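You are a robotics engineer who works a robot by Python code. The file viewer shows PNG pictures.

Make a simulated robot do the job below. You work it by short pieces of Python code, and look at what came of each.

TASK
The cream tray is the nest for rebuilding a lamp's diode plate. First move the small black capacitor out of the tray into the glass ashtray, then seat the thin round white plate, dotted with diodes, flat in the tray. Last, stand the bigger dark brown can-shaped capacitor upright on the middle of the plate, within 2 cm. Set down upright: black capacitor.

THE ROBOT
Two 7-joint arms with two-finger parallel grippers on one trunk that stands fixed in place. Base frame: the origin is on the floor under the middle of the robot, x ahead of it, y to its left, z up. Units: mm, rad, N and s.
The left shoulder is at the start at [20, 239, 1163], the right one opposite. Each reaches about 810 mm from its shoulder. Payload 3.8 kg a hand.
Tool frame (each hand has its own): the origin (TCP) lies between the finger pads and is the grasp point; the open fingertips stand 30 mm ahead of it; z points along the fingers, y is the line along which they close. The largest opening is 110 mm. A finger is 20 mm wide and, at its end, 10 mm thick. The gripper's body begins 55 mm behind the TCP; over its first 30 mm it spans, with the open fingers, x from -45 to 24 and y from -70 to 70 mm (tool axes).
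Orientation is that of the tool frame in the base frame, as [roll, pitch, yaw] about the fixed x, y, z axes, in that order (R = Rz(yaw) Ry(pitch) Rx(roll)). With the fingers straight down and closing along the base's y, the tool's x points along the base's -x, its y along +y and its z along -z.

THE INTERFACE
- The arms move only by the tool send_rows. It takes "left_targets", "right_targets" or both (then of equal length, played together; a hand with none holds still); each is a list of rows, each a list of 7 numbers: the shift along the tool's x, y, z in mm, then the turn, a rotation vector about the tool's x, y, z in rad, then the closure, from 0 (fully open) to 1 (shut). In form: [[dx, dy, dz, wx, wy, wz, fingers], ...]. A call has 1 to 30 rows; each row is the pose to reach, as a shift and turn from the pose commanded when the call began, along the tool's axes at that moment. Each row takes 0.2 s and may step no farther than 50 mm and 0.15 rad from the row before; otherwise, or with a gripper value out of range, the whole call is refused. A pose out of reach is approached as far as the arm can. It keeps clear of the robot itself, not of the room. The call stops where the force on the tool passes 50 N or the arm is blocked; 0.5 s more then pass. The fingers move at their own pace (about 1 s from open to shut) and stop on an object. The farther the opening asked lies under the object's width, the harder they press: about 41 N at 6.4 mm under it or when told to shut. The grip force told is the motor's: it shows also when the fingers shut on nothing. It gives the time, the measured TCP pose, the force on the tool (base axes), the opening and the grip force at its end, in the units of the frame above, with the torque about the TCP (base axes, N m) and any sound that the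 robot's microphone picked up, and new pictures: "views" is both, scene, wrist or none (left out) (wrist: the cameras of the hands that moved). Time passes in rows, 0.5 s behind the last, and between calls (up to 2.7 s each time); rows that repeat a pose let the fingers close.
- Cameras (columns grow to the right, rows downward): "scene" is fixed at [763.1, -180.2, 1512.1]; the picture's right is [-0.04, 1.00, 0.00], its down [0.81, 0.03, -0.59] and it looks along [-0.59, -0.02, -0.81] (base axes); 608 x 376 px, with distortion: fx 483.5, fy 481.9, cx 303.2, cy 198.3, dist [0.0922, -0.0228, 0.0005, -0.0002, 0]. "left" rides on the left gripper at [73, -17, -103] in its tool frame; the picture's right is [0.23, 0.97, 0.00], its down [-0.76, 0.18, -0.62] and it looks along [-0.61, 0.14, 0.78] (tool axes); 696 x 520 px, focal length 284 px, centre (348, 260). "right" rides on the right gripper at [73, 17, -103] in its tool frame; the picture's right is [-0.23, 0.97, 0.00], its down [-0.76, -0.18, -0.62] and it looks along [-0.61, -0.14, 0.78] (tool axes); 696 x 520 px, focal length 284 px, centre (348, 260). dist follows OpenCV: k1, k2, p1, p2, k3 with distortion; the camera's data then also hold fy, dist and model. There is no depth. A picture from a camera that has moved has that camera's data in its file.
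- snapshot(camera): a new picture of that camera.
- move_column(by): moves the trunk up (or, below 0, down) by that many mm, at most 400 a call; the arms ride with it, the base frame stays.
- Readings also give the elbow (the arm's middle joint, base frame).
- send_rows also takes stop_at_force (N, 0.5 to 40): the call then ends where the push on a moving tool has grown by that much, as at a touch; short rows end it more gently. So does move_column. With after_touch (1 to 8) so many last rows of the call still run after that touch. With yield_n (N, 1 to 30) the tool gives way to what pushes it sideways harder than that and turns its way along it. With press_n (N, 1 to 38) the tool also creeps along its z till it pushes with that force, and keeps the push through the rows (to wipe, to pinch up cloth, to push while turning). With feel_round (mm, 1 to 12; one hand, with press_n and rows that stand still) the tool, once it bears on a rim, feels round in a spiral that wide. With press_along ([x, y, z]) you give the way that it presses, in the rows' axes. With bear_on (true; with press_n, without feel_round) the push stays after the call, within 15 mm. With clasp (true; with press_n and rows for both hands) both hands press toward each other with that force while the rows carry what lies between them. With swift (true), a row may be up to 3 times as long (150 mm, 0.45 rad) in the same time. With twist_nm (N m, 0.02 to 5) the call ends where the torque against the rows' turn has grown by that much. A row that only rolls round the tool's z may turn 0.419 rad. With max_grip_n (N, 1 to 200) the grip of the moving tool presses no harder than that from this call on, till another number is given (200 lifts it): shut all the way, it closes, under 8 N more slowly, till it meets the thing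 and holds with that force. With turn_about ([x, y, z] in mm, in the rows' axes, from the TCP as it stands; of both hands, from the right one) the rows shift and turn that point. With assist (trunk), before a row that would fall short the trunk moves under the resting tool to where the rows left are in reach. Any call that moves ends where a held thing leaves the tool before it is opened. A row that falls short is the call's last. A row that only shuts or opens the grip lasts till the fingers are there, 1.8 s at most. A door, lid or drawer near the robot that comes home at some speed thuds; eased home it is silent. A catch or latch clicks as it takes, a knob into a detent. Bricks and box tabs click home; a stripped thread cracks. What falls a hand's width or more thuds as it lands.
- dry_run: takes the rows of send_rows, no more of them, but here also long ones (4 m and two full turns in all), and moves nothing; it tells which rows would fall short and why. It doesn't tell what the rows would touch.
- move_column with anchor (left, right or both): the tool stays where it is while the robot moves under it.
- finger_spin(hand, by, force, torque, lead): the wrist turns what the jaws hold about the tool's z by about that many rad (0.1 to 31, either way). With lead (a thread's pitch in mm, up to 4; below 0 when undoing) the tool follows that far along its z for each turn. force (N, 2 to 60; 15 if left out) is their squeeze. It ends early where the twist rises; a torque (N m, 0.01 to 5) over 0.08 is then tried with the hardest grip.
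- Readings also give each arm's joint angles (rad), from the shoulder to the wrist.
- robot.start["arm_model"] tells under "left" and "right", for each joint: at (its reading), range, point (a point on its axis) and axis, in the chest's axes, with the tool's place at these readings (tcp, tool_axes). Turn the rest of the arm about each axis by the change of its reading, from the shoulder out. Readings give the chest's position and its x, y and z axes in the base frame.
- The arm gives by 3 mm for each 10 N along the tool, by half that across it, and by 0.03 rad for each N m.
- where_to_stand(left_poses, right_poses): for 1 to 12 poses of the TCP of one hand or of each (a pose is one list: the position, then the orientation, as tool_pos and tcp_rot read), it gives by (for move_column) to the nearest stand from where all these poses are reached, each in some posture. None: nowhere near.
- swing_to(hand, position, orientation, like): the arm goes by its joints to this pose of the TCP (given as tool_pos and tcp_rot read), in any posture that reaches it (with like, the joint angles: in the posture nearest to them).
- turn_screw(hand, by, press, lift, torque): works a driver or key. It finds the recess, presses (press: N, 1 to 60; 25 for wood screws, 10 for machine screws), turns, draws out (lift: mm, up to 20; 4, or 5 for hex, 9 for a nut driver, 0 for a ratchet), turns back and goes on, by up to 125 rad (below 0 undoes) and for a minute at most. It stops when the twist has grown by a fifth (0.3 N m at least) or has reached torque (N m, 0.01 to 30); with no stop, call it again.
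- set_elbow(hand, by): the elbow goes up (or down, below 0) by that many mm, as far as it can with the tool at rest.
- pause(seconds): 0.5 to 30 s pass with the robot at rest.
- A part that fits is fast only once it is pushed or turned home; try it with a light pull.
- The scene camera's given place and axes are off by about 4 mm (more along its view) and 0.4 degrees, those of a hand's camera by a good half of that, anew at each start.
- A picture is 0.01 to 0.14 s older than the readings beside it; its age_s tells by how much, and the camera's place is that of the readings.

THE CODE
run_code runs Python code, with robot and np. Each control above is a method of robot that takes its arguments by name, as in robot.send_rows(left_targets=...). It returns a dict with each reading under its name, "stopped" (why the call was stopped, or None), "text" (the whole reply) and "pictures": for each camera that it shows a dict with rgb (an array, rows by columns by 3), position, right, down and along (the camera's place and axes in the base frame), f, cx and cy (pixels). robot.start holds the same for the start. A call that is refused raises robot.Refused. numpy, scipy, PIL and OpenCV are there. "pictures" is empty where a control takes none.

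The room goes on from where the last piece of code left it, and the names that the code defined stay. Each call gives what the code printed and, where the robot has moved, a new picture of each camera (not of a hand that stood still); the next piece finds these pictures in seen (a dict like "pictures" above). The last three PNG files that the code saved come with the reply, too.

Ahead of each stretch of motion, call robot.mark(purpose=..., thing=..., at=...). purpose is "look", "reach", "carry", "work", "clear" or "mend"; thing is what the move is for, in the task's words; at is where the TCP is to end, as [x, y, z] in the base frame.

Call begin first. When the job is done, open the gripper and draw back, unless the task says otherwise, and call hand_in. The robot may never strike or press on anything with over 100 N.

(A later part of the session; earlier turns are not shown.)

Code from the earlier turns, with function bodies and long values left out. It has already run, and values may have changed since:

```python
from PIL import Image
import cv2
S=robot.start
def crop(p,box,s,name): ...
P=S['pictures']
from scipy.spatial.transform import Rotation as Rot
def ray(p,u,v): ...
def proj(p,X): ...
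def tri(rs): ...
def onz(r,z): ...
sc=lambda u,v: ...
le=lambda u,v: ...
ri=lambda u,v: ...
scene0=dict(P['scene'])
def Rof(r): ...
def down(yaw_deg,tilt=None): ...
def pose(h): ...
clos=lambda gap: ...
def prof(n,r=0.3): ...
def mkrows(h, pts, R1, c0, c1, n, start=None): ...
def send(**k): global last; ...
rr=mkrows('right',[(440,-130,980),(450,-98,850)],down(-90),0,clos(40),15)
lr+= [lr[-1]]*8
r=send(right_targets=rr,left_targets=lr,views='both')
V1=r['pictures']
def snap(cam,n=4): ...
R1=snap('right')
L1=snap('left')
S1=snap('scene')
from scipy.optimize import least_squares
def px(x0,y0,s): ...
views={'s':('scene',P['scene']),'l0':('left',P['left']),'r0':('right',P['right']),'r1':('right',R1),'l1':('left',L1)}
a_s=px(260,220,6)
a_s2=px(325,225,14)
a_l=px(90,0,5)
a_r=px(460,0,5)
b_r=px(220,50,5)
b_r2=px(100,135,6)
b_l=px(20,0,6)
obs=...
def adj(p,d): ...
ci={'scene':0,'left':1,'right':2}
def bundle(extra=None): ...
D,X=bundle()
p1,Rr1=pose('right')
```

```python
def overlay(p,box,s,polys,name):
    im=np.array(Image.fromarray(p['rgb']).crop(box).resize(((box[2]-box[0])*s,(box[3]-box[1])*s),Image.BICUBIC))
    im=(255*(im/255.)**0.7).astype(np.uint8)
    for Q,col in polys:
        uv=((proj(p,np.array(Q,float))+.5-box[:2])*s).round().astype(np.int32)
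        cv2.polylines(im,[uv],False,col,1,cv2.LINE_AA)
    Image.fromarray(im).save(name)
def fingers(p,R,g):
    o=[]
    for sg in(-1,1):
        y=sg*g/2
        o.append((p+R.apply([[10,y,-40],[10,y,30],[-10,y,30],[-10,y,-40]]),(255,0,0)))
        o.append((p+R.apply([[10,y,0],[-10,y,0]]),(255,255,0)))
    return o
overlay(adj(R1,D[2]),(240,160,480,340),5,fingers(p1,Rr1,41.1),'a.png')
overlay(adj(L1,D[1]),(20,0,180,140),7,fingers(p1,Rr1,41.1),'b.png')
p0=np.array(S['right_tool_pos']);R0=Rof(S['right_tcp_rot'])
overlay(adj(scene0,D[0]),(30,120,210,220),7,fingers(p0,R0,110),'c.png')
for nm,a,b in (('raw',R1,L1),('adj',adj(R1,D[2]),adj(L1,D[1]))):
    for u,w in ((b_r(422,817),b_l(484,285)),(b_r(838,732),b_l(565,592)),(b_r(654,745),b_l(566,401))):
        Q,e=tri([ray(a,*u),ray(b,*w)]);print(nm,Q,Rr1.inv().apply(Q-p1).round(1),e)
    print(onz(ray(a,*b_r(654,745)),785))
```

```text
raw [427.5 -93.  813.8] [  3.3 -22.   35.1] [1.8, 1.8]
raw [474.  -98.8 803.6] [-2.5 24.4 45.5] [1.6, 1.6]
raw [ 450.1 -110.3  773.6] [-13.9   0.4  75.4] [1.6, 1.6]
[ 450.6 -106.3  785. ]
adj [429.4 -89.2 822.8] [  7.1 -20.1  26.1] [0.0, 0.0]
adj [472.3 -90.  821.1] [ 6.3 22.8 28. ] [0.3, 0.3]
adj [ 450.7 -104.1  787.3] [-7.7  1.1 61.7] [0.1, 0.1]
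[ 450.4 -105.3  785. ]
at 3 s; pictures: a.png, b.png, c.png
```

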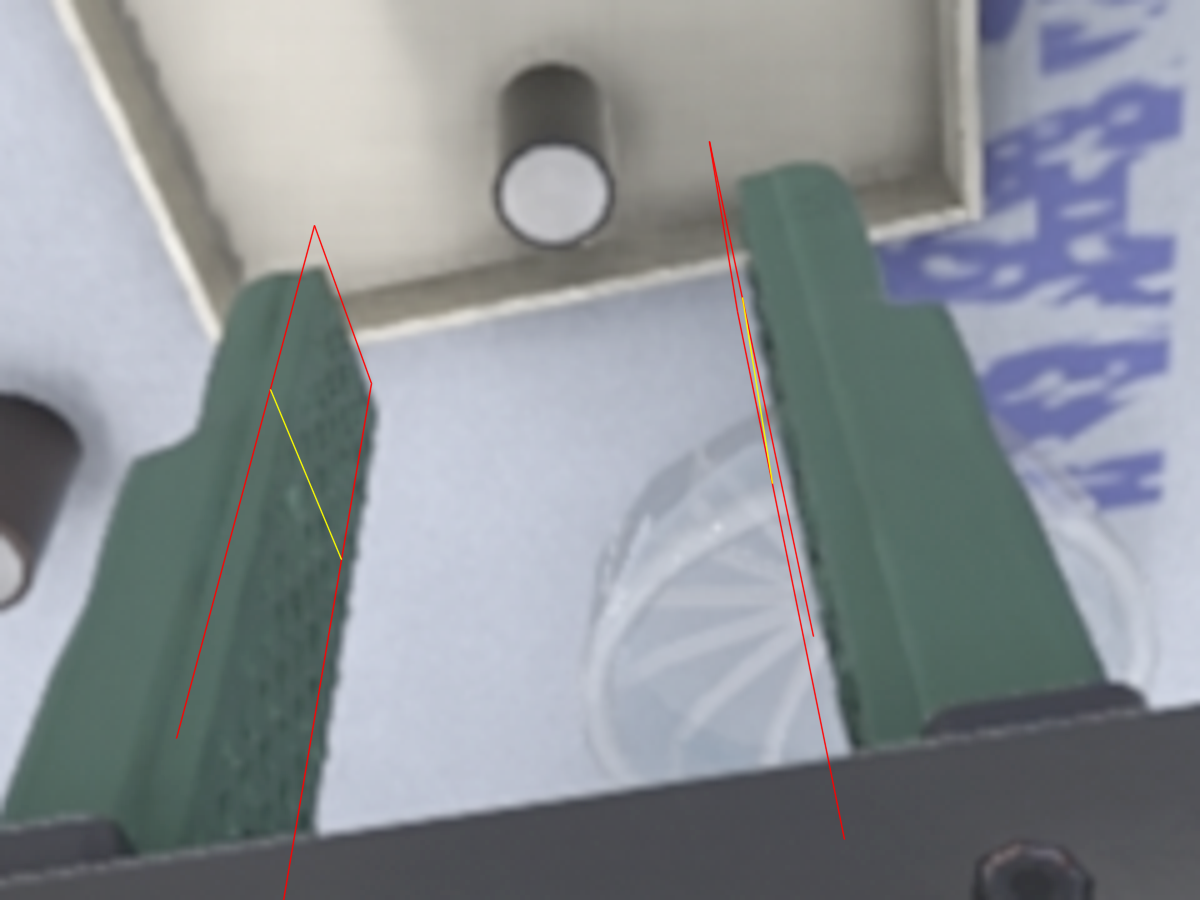

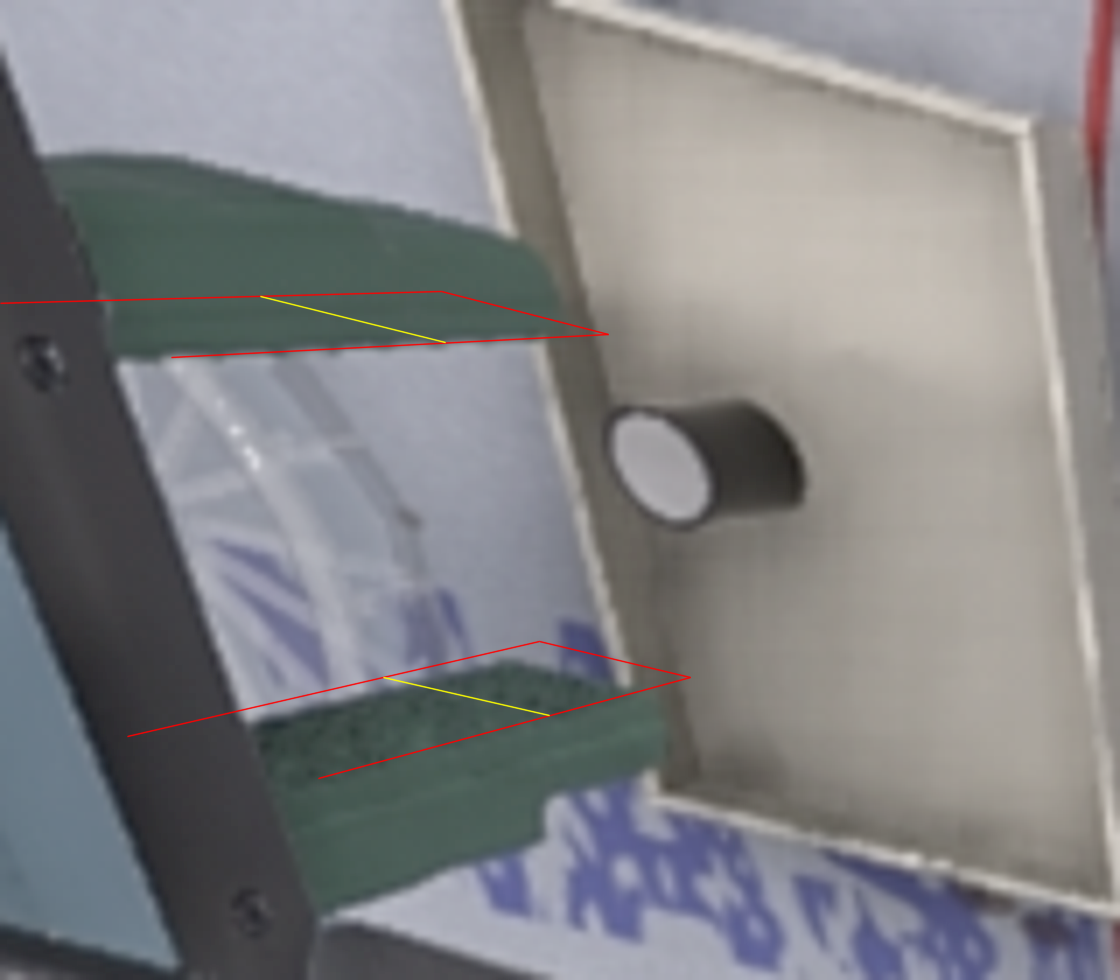

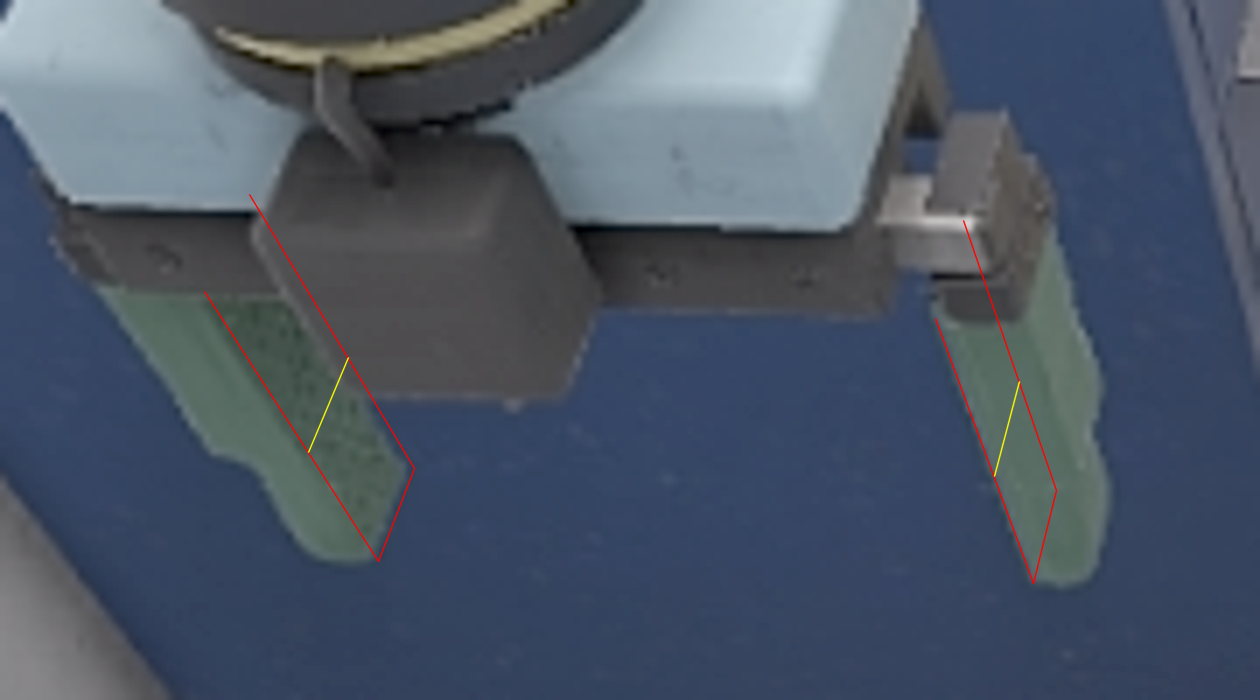

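```python
Rt=down(-90,[0.05,0,0])
robot.mark(purpose='reach',thing='small black capacitor',at=[449.7,-102.8,799])
r=send(right_targets=mkrows('right',[(449.7,-104,830),(449.7,-102.8,799)],Rt,clos(40),clos(30),6),views='both')
R2=snap('right');L2=snap('left');p2,Rr2=pose('right')
overlay(adj(R2,D[2]),(240,130,480,310),5,fingers(p2,Rr2,r['right_finger_gap']),'a.png')
overlay(adj(L2,D[1]),(50,0,210,140),7,fingers(p2,Rr2,r['right_finger_gap']),'b.png')
```

```text
{'stopped': None, 't': 5.0, 'right_tool_pos': [449.8, -104.7, 798.3], 'right_tcp_rot': [-3.14, -0.052, 1.571], 'right_force': [0.2, 0.2, 0.2], 'right_moment': [-0.03, 0.0, 0.02], 'right_finger_gap': 31.0, 'right_gripper_force': 0.0}
["right joints allow a turn about the tool's z of: [4.014, -2.443]"]
at 5 s; pictures: scene, right, a.png, b.png
```

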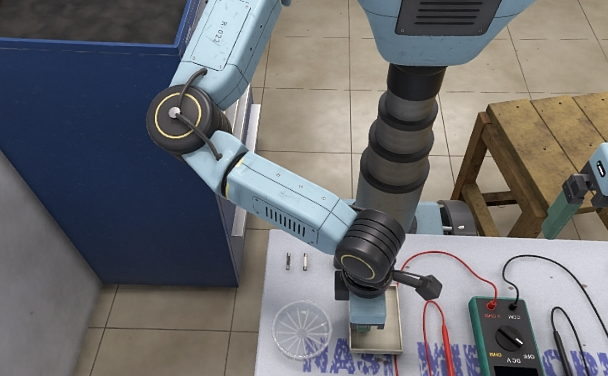

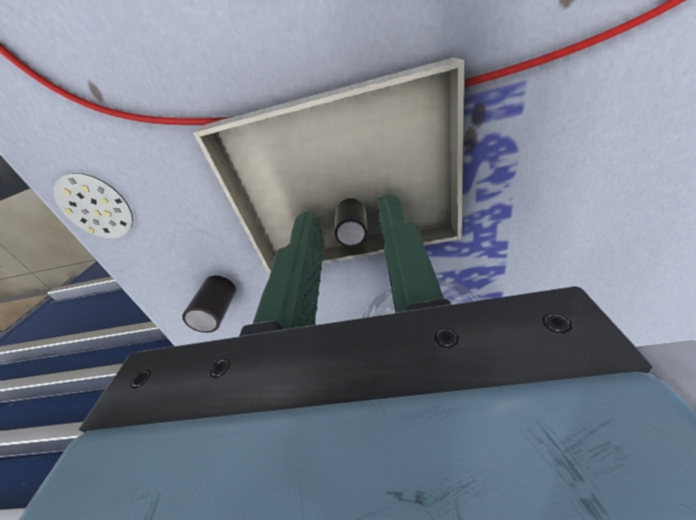

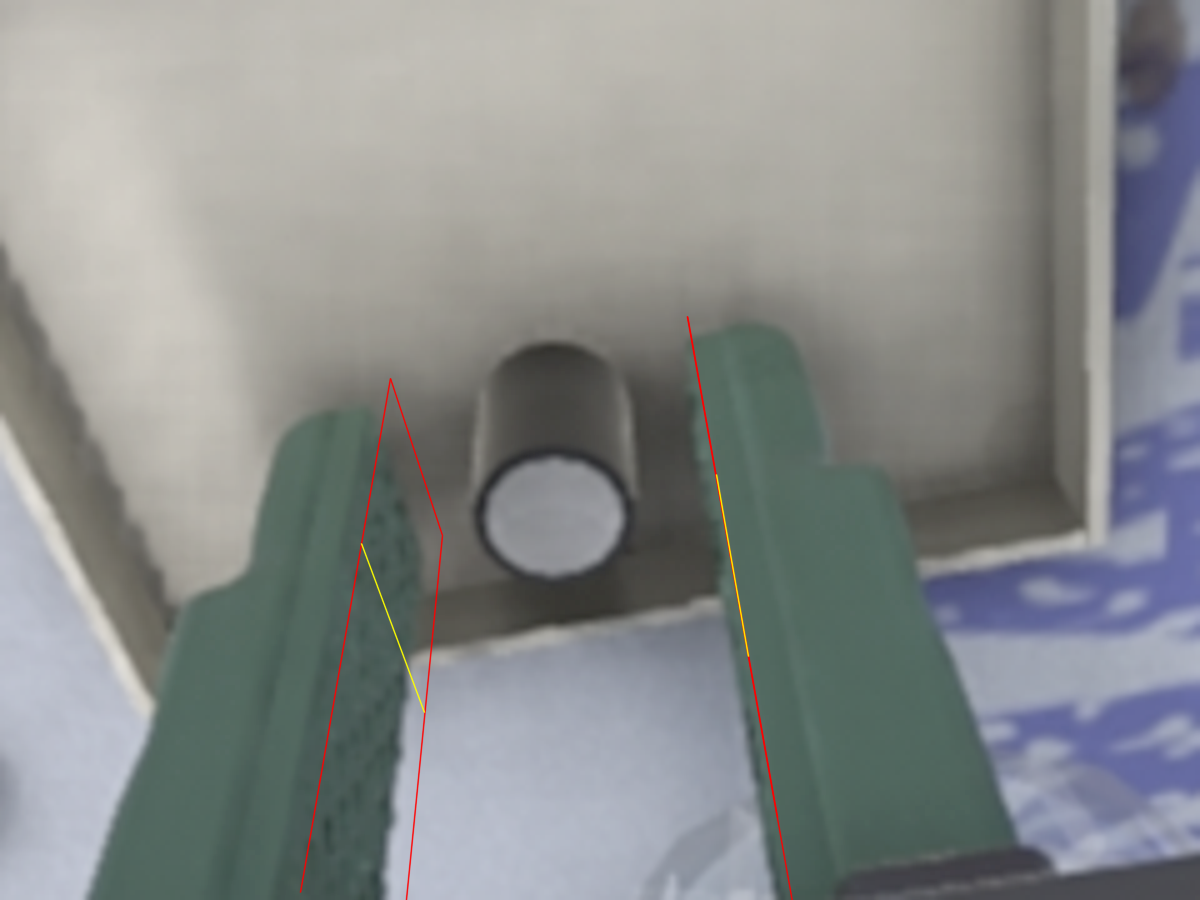

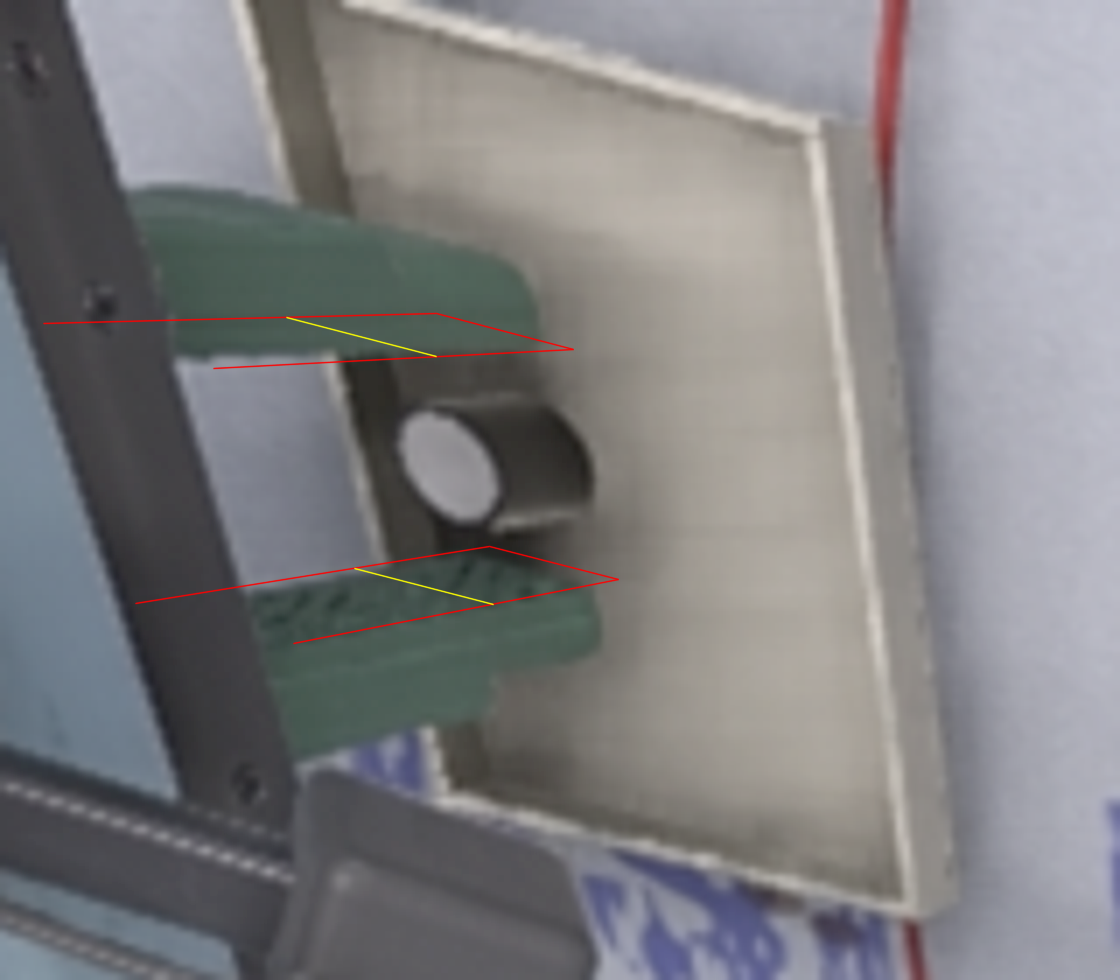

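```python
print(robot.snapshot(camera='right').keys(), R2['position'], r['pictures']['right']['position'], V1['right']['position'],R1['position'])
crop(R2,(40,160,250,345),6,'c.png')
r=send(right_targets=[[0,0,0,0,0,0,1.0]],max_grip_n=12)
R3=snap('right')
crop(R3,(180,40,480,330),4,'a.png')
```

```text
dict_keys(['stopped', 'text', 'taken', 'pictures']) [466.1 -36.7 905.5] [466.1 -36.7 905.5] [467.8 -24.6 952.4] [467.8 -24.6 952.4]
{'stopped': None, 't': 6.3, 'right_tool_pos': [449.7, -104.8, 798.1], 'right_tcp_rot': [-3.139, -0.05, 1.57], 'right_force': [-0.8, -0.2, 0.9], 'right_moment': [0.0, -0.02, -0.02], 'right_finger_gap': 15.1, 'right_gripper_force': 8.7}
["right joints allow a turn about the tool's z of: [4.014, -2.443]"]
at 6 s; pictures: scene, right, c.png, a.png
```

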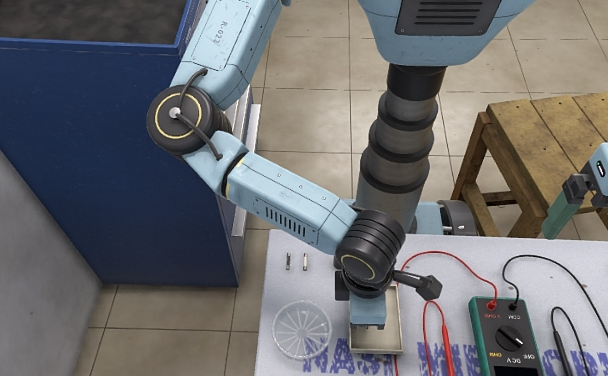

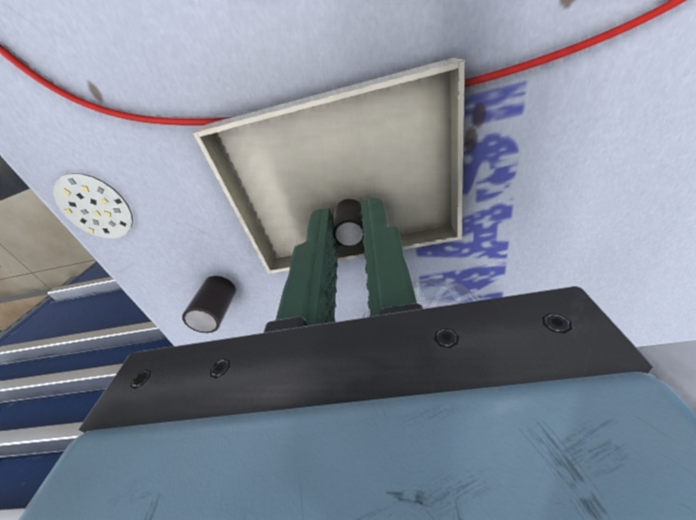

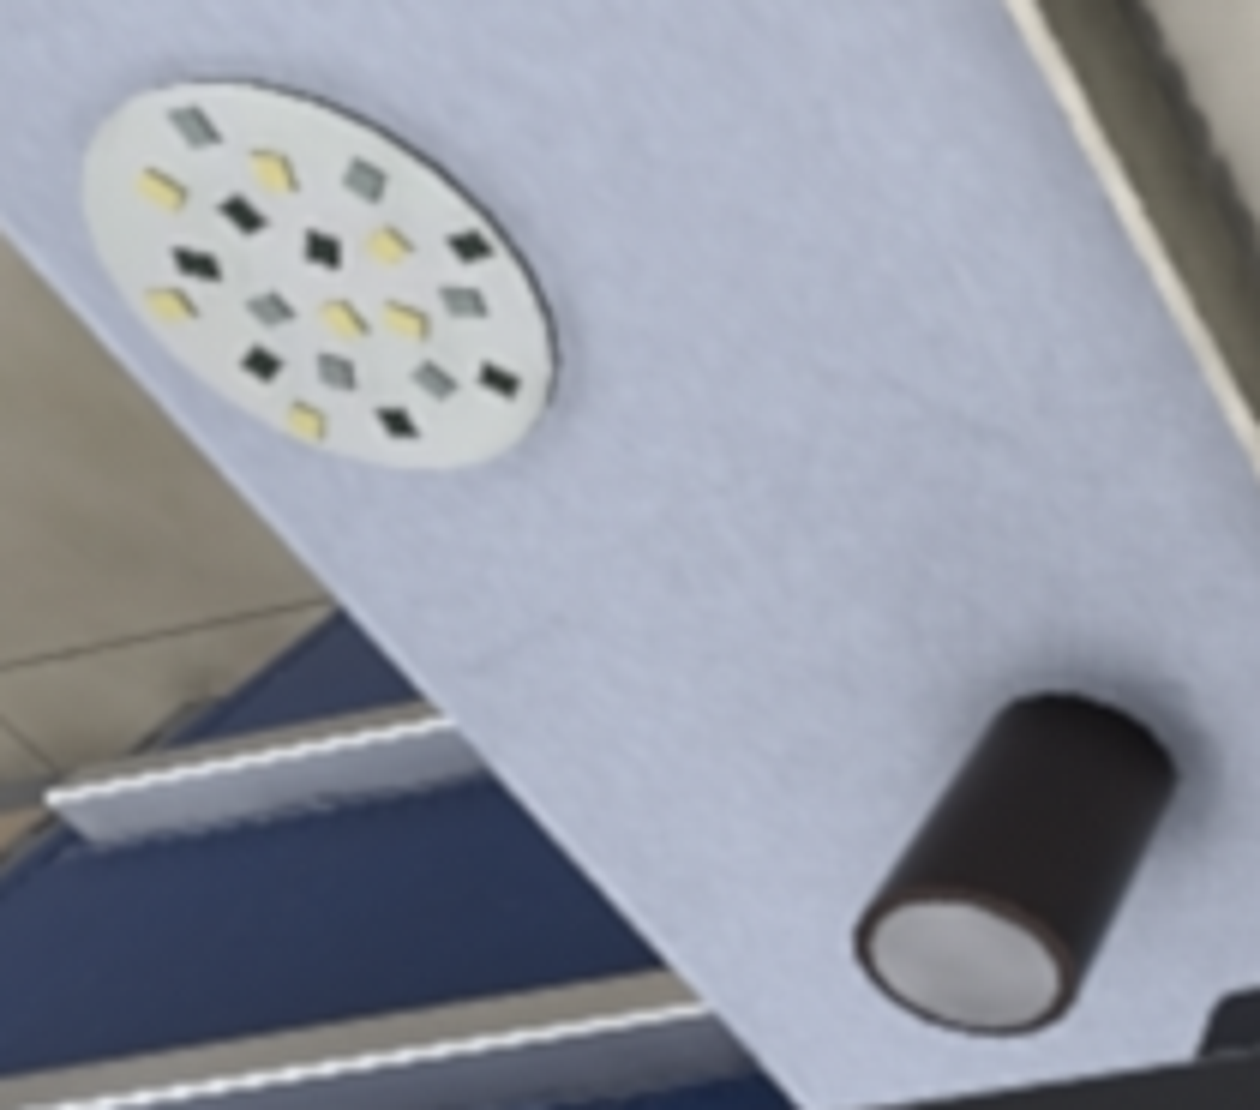

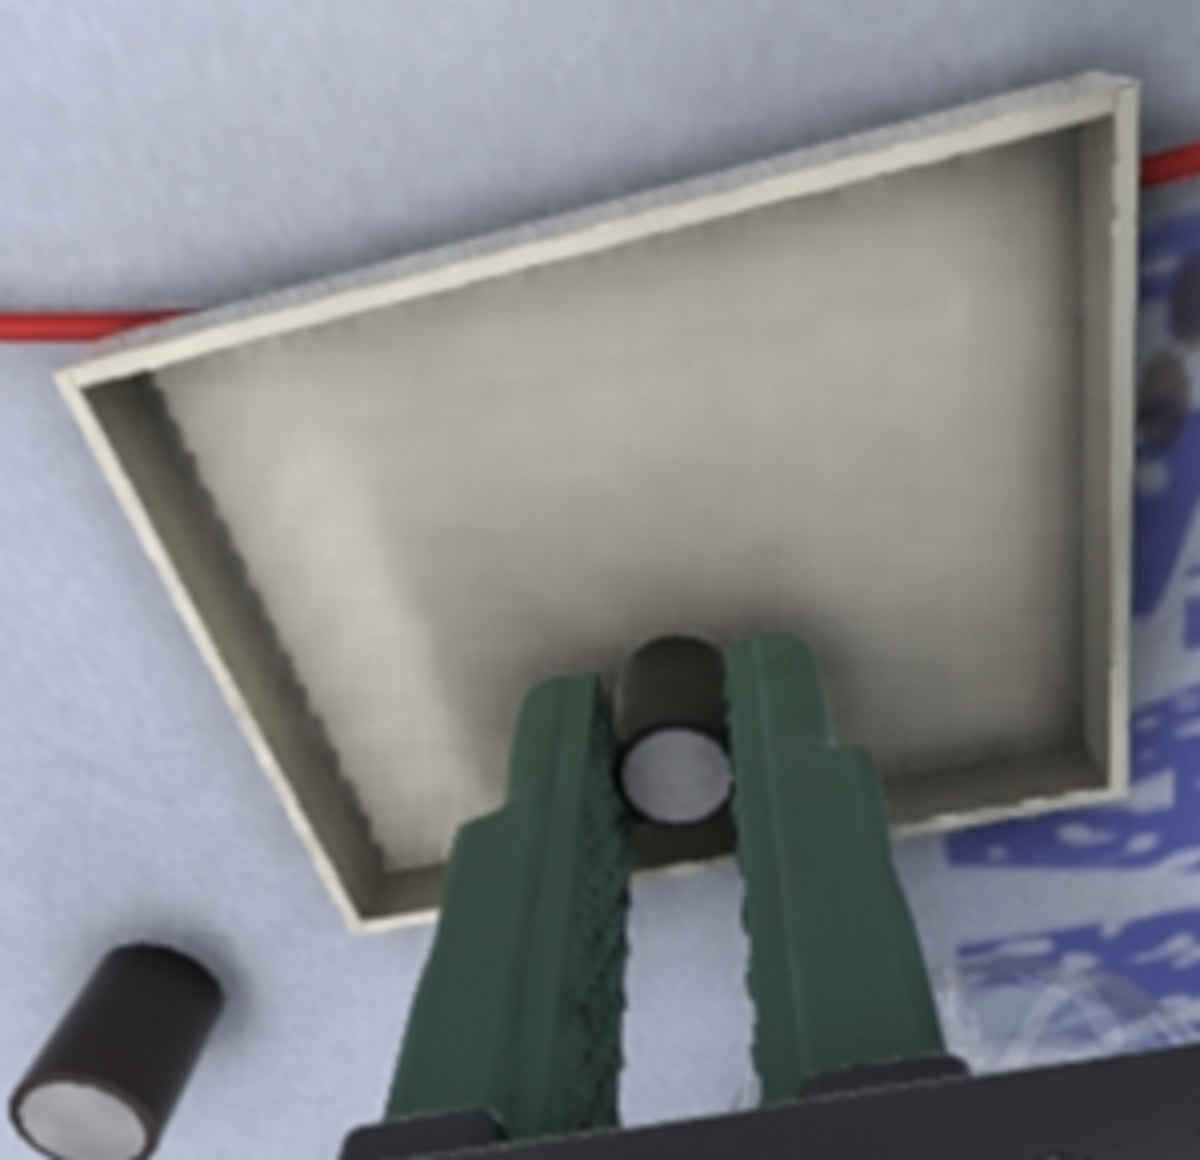

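```python
views['r2']=('right',R2);views['r3']=('right',R3)
c2=px(40,160,6);c3=px(180,40,4);c4=px(240,130,5)
obs['black']['r2']=c4(555,515)
obs['brown']['r2']=c2(966,961)
for n,uv in dict(d1=(470,246),d2=(500,381),d3=(262,365),d4=(242,215)).items(): obs[n]['r2']=c2(*uv)
for n,uv in dict(tNL=(69,381),tFL=(1126,98),tFR=(1119,790),tNR=(359,925)).items(): obs[n]['r3']=c3(*uv)
D,X=bundle()
cam={v:adj(p,D[ci[c]]) for v,(c,p) in views.items()}
print('star',tri([ray(cam['l0'],*a_l(340,470)),ray(cam['r0'],*a_r(265,603))]))
for z in (780,785,790):
    print(z,'ash')
    for v,f,pts in (('s',a_s,[(70,660),(432,650),(255,478),(245,835)]),('l0',a_l,[(50,360),(190,228),(515,560),(370,712),(130,575),(430,370)]),('r0',a_r,[(110,650),(350,398),(505,510),(250,800),(180,500)])):
        Q=np.array([onz(ray(cam[v],*f(*q)),z) for q in pts])[:,:2]
        A=np.c_[2*Q,np.ones(len(Q))];s=np.linalg.lstsq(A,(Q**2).sum(1),rcond=None)[0]
        print('   ',s[:2].round(1),np.sqrt(s[2]+s[:2]@s[:2]).round(1))
crop(S1,(265,292,345,368),12,'a.png')
print('black base', [ (z,onz(ray(cam['r2'],*c4(553,342)),z)) for z in (760,763,766)])
```

```text
rms 1.09
[[-5.227   1.5223 -3.8461  0.0058 -0.0056 -0.0004]
 [-6.3826  5.197  -2.6927 -0.0004 -0.0012  0.002 ]
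 [ 2.6071  4.7435 -1.6798  0.0054 -0.0073 -0.0067]]
black [ 451.1 -106.7  790.7]
tNR [ 397.7 -127.6  779.2]
tNL [397.7 -50.6 783.5]
tFL [504.9 -50.6 782.9]
tFR [ 505.  -127.7  779.2]
Atop [ 484.5 -145.9  764.8]
N [ 537.8 -197.7  765.3]
brown [ 351.4 -143.4  794.6]
d1 [329.2 -72.6 768.5]
d2 [321.7 -85.4 767.8]
d3 [300.8 -78.8 768.3]
d4 [310.4 -65.6 768.1]
stain [549.9 -36.8 764.8]
star (array([ 481.1, -202.4,  773.3]), [1.9, 1.9])
780 ash
    [ 476.1 -203.4] 47.6
    [ 484.9 -210.4] 47.8
    [ 486.  -195.8] 47.4
785 ash
    [ 478.1 -203.3] 47.3
    [ 483.4 -207.6] 47.1
    [ 484.3 -198.2] 46.8
790 ash
    [ 480.  -203.2] 46.9
    [ 481.9 -204.7] 46.5
    [ 482.6 -200.6] 46.2
black base [(760, array([ 451.3, -101.7,  760. ])), (763, array([ 451.6, -100.4,  763. ])), (766, array([452. , -99.2, 766. ]))]
at 6 s; pictures: a.png
```

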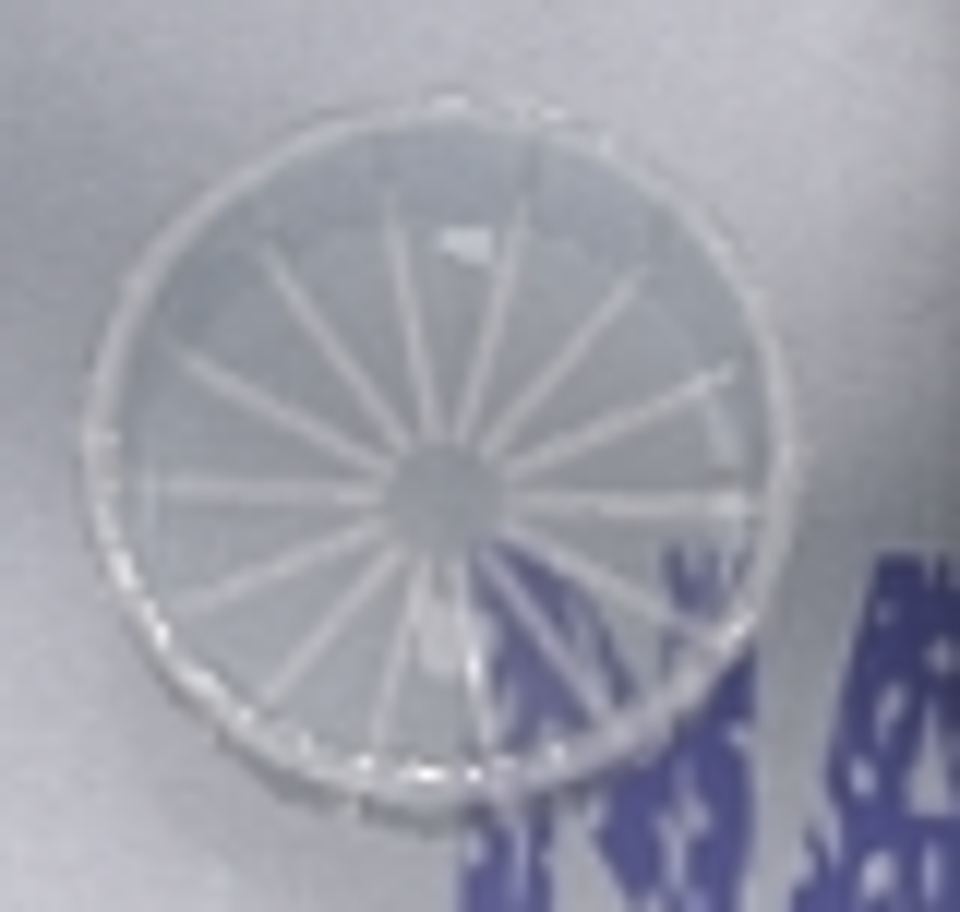

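```python
obs['star']={'l0':a_l(340,470),'r0':a_r(265,603),'s':px(265,292,12)(444,497)}
def bundle(sp=0.7,sr=0.003,flat=(),quiet=False):
    names=list(obs);X0=np.array([tri([ray(views[v][1],*uv) for v,uv in obs[n].items()])[0] for n in names])
    vs=[v for v in views if v!='s'];nv=len(vs)
    def cams(x):
        D=x[:18].reshape(3,6);E=dict(zip(vs,x[18:18+6*nv].reshape(-1,6)));E['s']=np.zeros(6)
        return D,E,{v:adj(p,D[ci[c]]+E[v]) for v,(c,p) in views.items()}
    def res(x):
        D,E,cam=cams(x);X=x[18+6*nv:].reshape(-1,3);o=[]
        for n,Q in zip(names,X):
            for v,uv in obs[n].items(): o+=list((proj(cam[v],Q)[0]-uv)/(1.5 if n in('star','N') else 0.4))
        for i,(a,b) in enumerate([(4,.007),(2.3,.004),(2.3,.004)]): o+=list(D[i,:3]/a)+list(D[i,3:]/b)
        for v in vs: o+=list(E[v][:3]/sp)+list(E[v][3:]/sr)
        XX=dict(zip(names,X));zs=np.array([XX[n][2]-h for n,h in flat]);o+=list((zs-zs.mean())/0.4)
        return np.array(o)
    s=least_squares(res,np.r_[np.zeros(18+6*nv),X0.ravel()],x_scale='jac')
    D,E,cam=cams(s.x);X=dict(zip(names,s.x[18+6*nv:].reshape(-1,3)))
    print('rms',np.sqrt((s.fun**2).mean()).round(2));print(D.round(4))
    for v in vs: print(v,E[v].round(4))
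    for n in names: print(n,X[n].round(1))
    return D,X,cam
flat=[('Atop',0),('N',0),('stain',0),('d1',1.3),('d2',1.3),('d3',1.3),('d4',1.3)]
D,X,cam=bundle(flat=flat)
```

```text
rms 0.39
[[-2.4343  0.6455 -0.539   0.0016 -0.0055 -0.0006]
 [-1.2386  2.2531 -1.0745 -0.0013 -0.0004  0.0005]
 [-0.3496 -2.2437  0.7329 -0.0001  0.0004 -0.0009]]
l0 [-0.1964  0.1514 -0.1412 -0.0008 -0.0013  0.0002]
r0 [ 0.0881 -0.1165  0.0333  0.0007 -0.0004 -0.0004]
r1 [-0.7246 -0.5081  0.066   0.0006 -0.0006 -0.0016]
l1 [0.0816 0.0573 0.0417 0.     0.001  0.0001]
r2 [ 0.3016  0.4105 -0.0395 -0.0005  0.0002  0.0009]
r3 [ 0.3026  0.0063  0.008  -0.0008  0.0009  0.0005]
black [ 450.1 -103.3  784.5]
tNR [ 396.4 -124.6  772.3]
tNL [396.3 -47.1 775.8]
tFL [504.1 -46.8 777.2]
tFR [ 504.4 -124.4  773.2]
Atop [ 483.9 -142.8  758.7]
N [ 537.5 -195.   758.8]
brown [ 350.  -140.1  788.1]
d1 [327.  -69.5 760.2]
d2 [320.1 -82.2 760.1]
d3 [298.9 -75.6 760.1]
d4 [308.6 -62.3 760.1]
stain [548.7 -33.  758.9]
star [ 480.3 -200.4  766.6]
at 6 s; pictures: none, as the robot has not moved
```

```python
robot.mark(purpose='carry',thing='small black capacitor',at=[480.3,-201,802])
rows=mkrows('right',[(449.7,-106,880),(480.3,-201,885),(480.3,-201,812)],down(-90),1,1,10)
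p,R=pose('right');print((p+R.apply(np.array(rows)[:,:3])).round(0))
r=send(right_targets=rows)
R4=snap('right');crop(R4,(220,90,480,330),4,'a.png')
```

```text
[[ 450. -105.  804.]
 [ 450. -107.  819.]
 [ 453. -115.  838.]
 [ 458. -130.  854.]
 [ 464. -149.  862.]
 [ 470. -170.  862.]
 [ 476. -188.  851.]
 [ 479. -198.  833.]
 [ 480. -201.  818.]
 [ 480. -201.  812.]]
{'stopped': None, 't': 8.6, 'right_tool_pos': [479.5, -202.7, 811.7], 'right_tcp_rot': [3.139, -0.005, 1.572], 'right_force': [-0.4, -0.2, 0.7], 'right_moment': [-0.02, -0.02, 0.02], 'right_finger_gap': 15.1, 'right_gripper_force': 8.1}
["right joints allow a turn about the tool's z of: [4.189, -2.269]"]
at 9 s; pictures: scene, right, a.png
```

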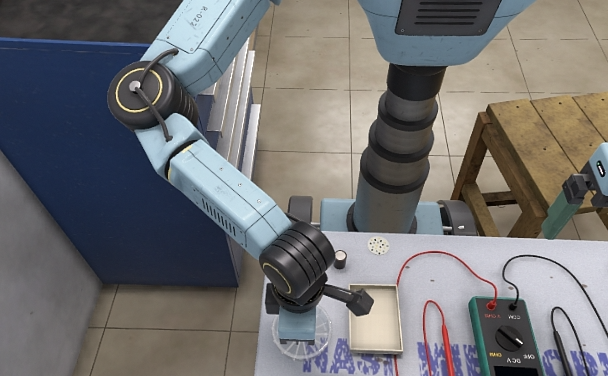

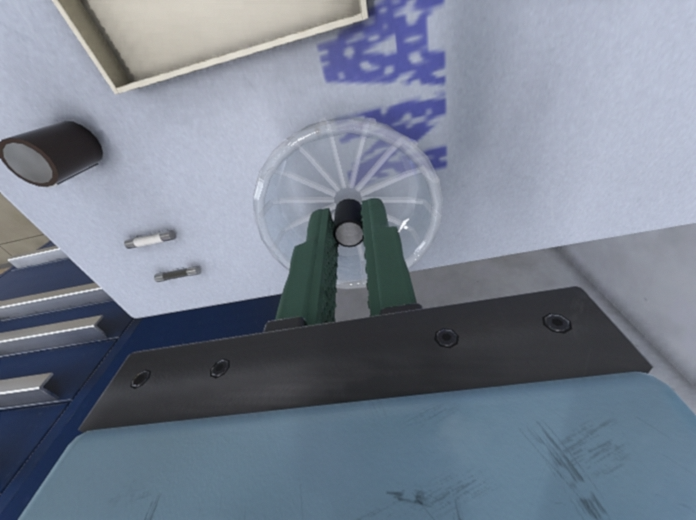

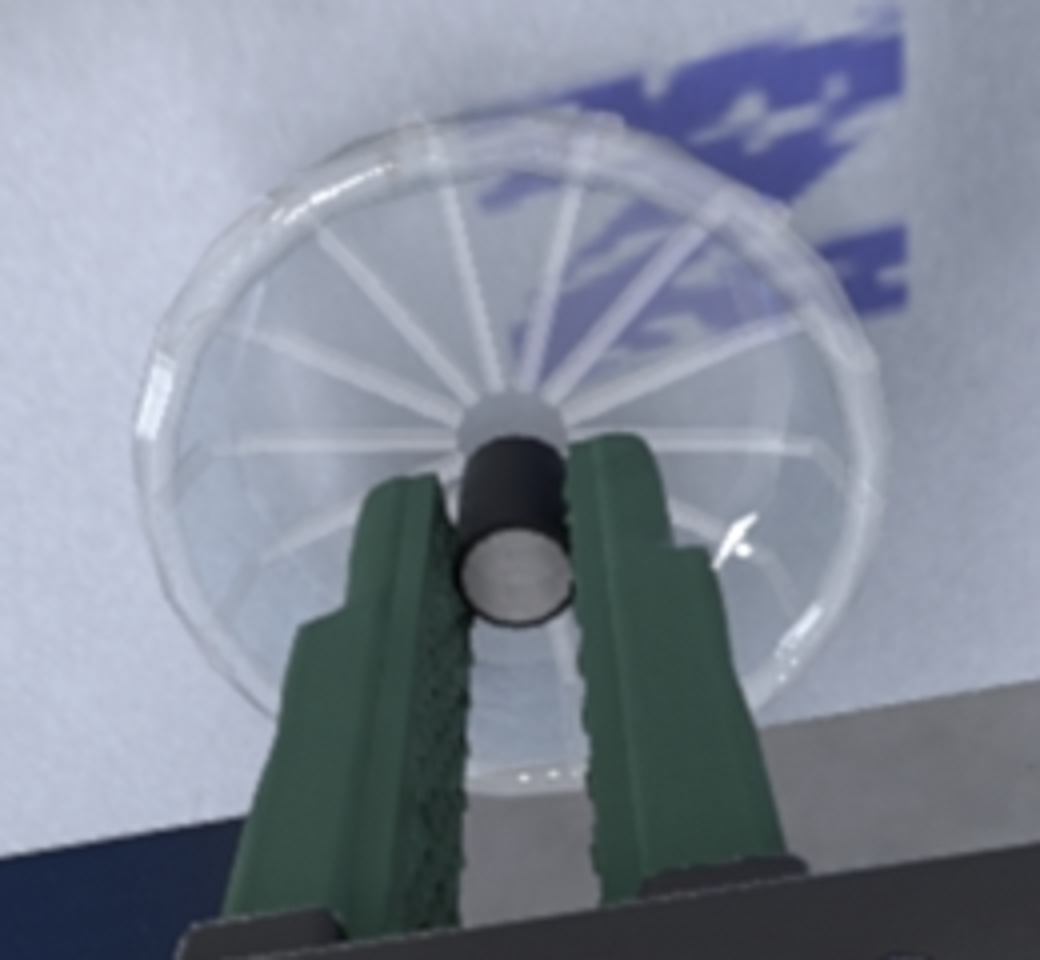

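```python
c5=px(220,90,4);A=adj(R4,D[2]);p,R=pose('right')
st=onz(ray(A,*c5(513,440)),766.5);ct=onz(ray(A,*c5(516,576)),p[2]-13.6);print(st,ct)
dxy=np.clip((st-ct)[:2],-3,3)
rows=[]
for i,z in enumerate([2.5,5,7]+list(np.arange(8.2,19,1.2))):
    s=min(1,(i+1)/2);rows.append([*map(float,R.inv().apply([*(dxy*s),-z])),0,0,0,1])
r=send(right_targets=rows,stop_at_force=2.0)
R5=snap('right');crop(R5,(220,90,480,330),4,'a.png')
```

```text
[ 481.1 -199.9  766.5] [ 480.9 -202.1  798.1]
{'stopped': "stopped in row 9 (right hand): the force on the tool changed by as much as was asked; the commanded pose now lies on the row's line, as far along as the tool got", 't': 11.0, 'right_tool_pos': [479.4, -199.5, 800.4], 'right_tcp_rot': [3.139, -0.005, 1.572], 'right_force': [0.5, 0.1, -0.4], 'right_moment': [-0.01, -0.01, 0.01], 'right_finger_gap': 15.1, 'right_gripper_force': 7.7}
["right joints allow a turn about the tool's z of: [4.189, -2.269]", "stopped in row 9 (right hand): the force on the tool changed by as much as was asked; the commanded pose now lies on the row's line, as far along as the tool got"]
at 11 s; pictures: scene, right, a.png
```

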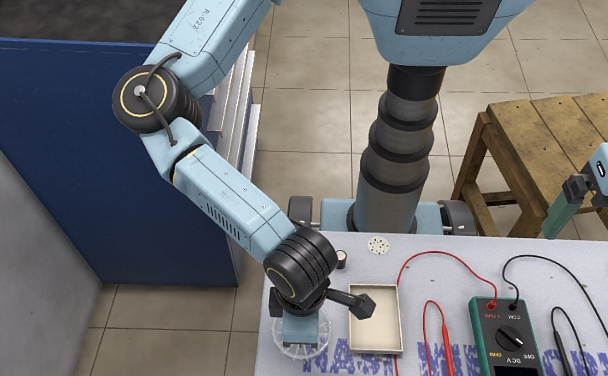

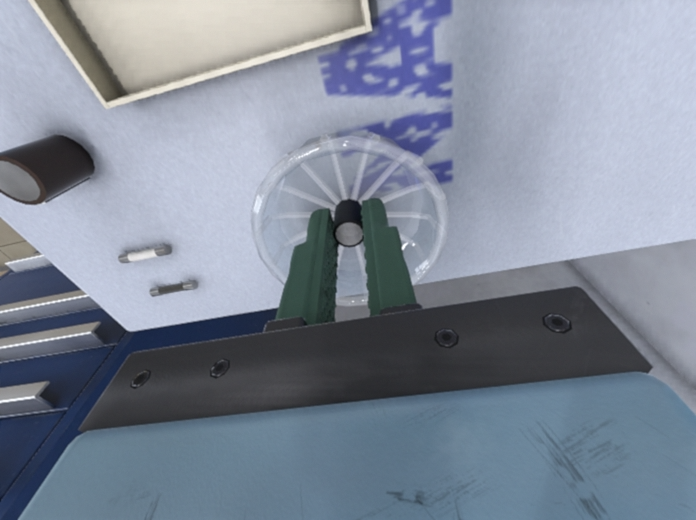

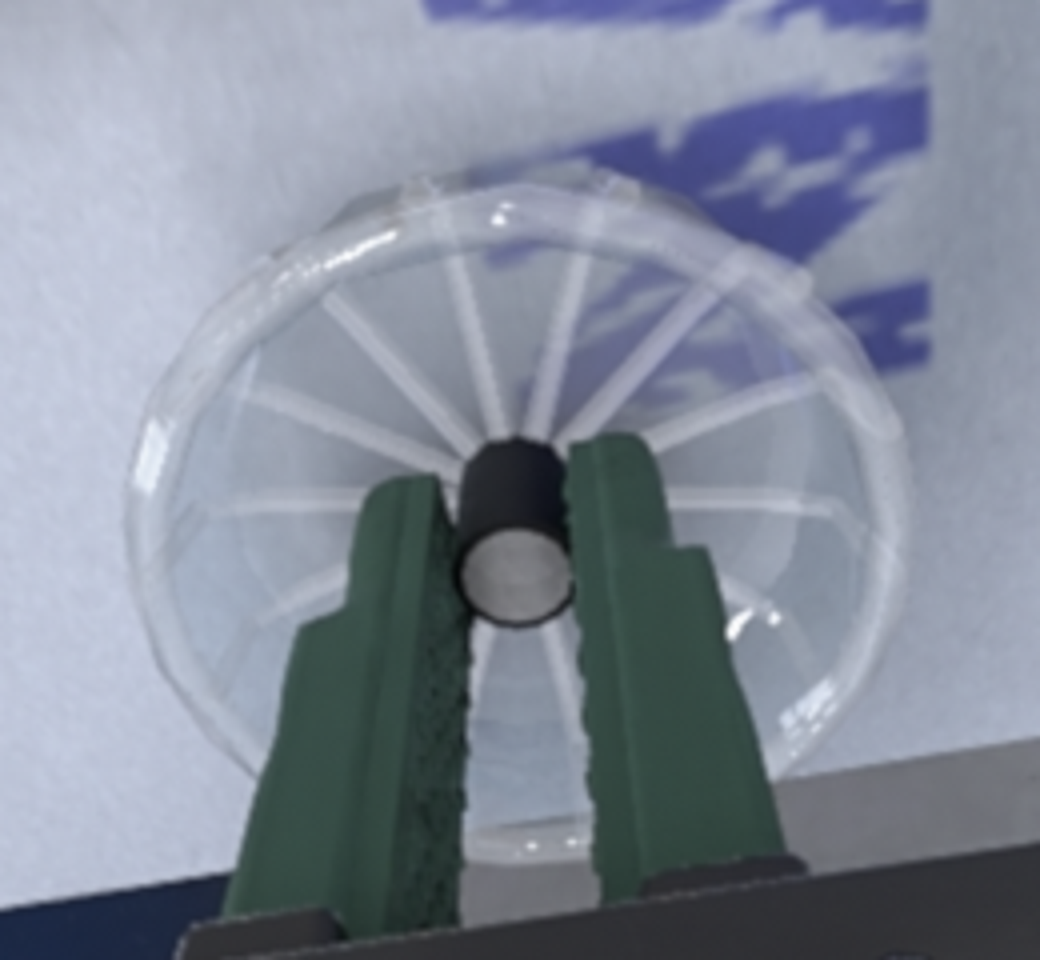

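```python
robot.mark(purpose='clear',thing='small black capacitor',at=[479.4,-199.5,800.4])
r=send(right_targets=[[0,0,0,0,0,0,clos(30)]])
def circ(Q):
    Q=np.array(Q)[:,:2];A=np.c_[2*Q,np.ones(len(Q))];s=np.linalg.lstsq(A,(Q**2).sum(1),rcond=None)[0]
    rad=np.sqrt(s[2]+s[:2]@s[:2]);return s[:2].round(1),rad.round(1),(np.linalg.norm(Q-s[:2],axis=1)-rad).std().round(2)
print(circ([onz(ray(cam['r2'],*c2(*q)),759.9) for q in [(82,180),(120,105),(220,82),(350,118),(470,205),(553,350),(520,440),(430,469),(300,440),(150,320)]]))
print([onz(ray(cam['r2'],*c2(*q)),758.8) for q in [(0,228),(340,595),(800,1108)]])
rows=mkrows('right',[(479.4,-199.5,895),(420,-150,885),(309,-68,880),(309,-68,812)],down(-60),clos(30),clos(52),14)
p,R=pose('right');print((p+R.apply(np.array(rows)[:,:3])).round(0))
print(robot.dry_run(right_targets=rows)['text'])
```

```text
{'stopped': None, 't': 11.6, 'right_tool_pos': [479.4, -199.6, 800.3], 'right_tcp_rot': [3.139, -0.005, 1.572], 'right_force': [-0.8, 0.8, -0.4], 'right_moment': [-0.01, 0.0, -0.01], 'right_finger_gap': 30.2, 'right_gripper_force': 0.2}
["right joints allow a turn about the tool's z of: [4.189, -2.269]"]
(array([310.5, -70.3]), np.float64(19.4), np.float64(0.23))
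[array([284.2, -58.6, 758.8]), array([ 284.6, -101.1,  758.8]), array([ 283.3, -187.8,  758.8])]
[[ 479. -200.  805.]
 [ 478. -199.  819.]
 [ 474. -195.  839.]
 [ 461. -185.  859.]
 [ 443. -170.  871.]
 [ 423. -154.  876.]
 [ 402. -138.  876.]
 [ 381. -122.  874.]
 [ 360. -107.  868.]
 [ 341.  -92.  860.]
 [ 323.  -79.  847.]
 [ 312.  -71.  830.]
 [ 309.  -68.  817.]
 [ 309.  -68.  812.]]
every row is in reach
at 12 s; pictures: scene, right
```

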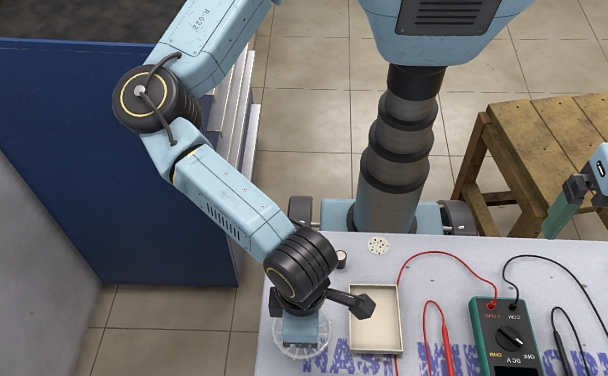

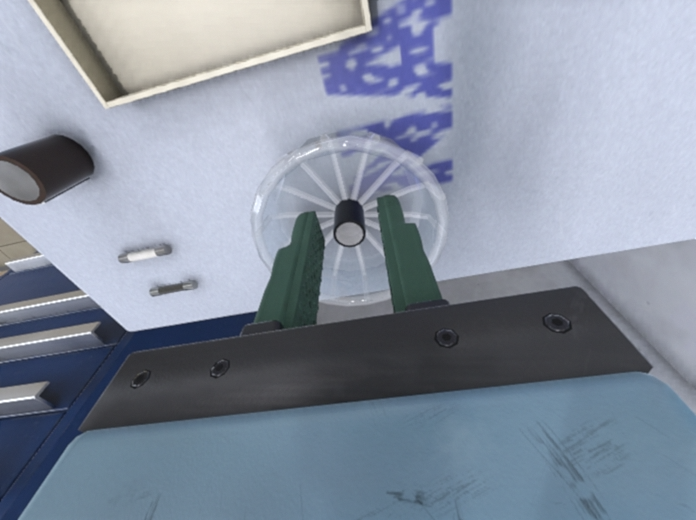

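```python
rows=mkrows('right',[(479.4,-199.6,860),(479.4,-199.6,890),(330,-85,880),(310,-69.5,860),(310,-69.5,802)],down(-55),clos(30),clos(49),14)
p,R=pose('right');print((p+R.apply(np.array(rows)[:,:3])).round(0))
robot.mark(purpose='reach',thing='thin round white plate',at=[310,-69.5,802])
r=send(right_targets=rows)
R6=snap('right');crop(R6,(240,110,460,290),5,'a.png');S6=snap('scene');crop(S6,(260,220,440,376),6,'b.png')
```

```text
[[ 479. -200.  805.]
 [ 479. -199.  820.]
 [ 475. -196.  840.]
 [ 460. -185.  858.]
 [ 440. -169.  867.]
 [ 419. -153.  871.]
 [ 398. -137.  872.]
 [ 376. -121.  870.]
 [ 355. -104.  865.]
 [ 335.  -89.  856.]
 [ 319.  -76.  840.]
 [ 311.  -71.  821.]
 [ 310.  -70.  807.]
 [ 310.  -70.  802.]]
{'stopped': None, 't': 14.8, 'right_tool_pos': [310.2, -70.8, 801.6], 'right_tcp_rot': [-3.138, -0.002, 2.179], 'right_force': [0.2, -0.1, 0.1], 'right_moment': [-0.01, -0.02, -0.03], 'right_finger_gap': 48.9, 'right_gripper_force': 0.0}
["right joints allow a turn about the tool's z of: [4.014, -2.618]"]
at 15 s; pictures: scene, right, a.png, b.png
```

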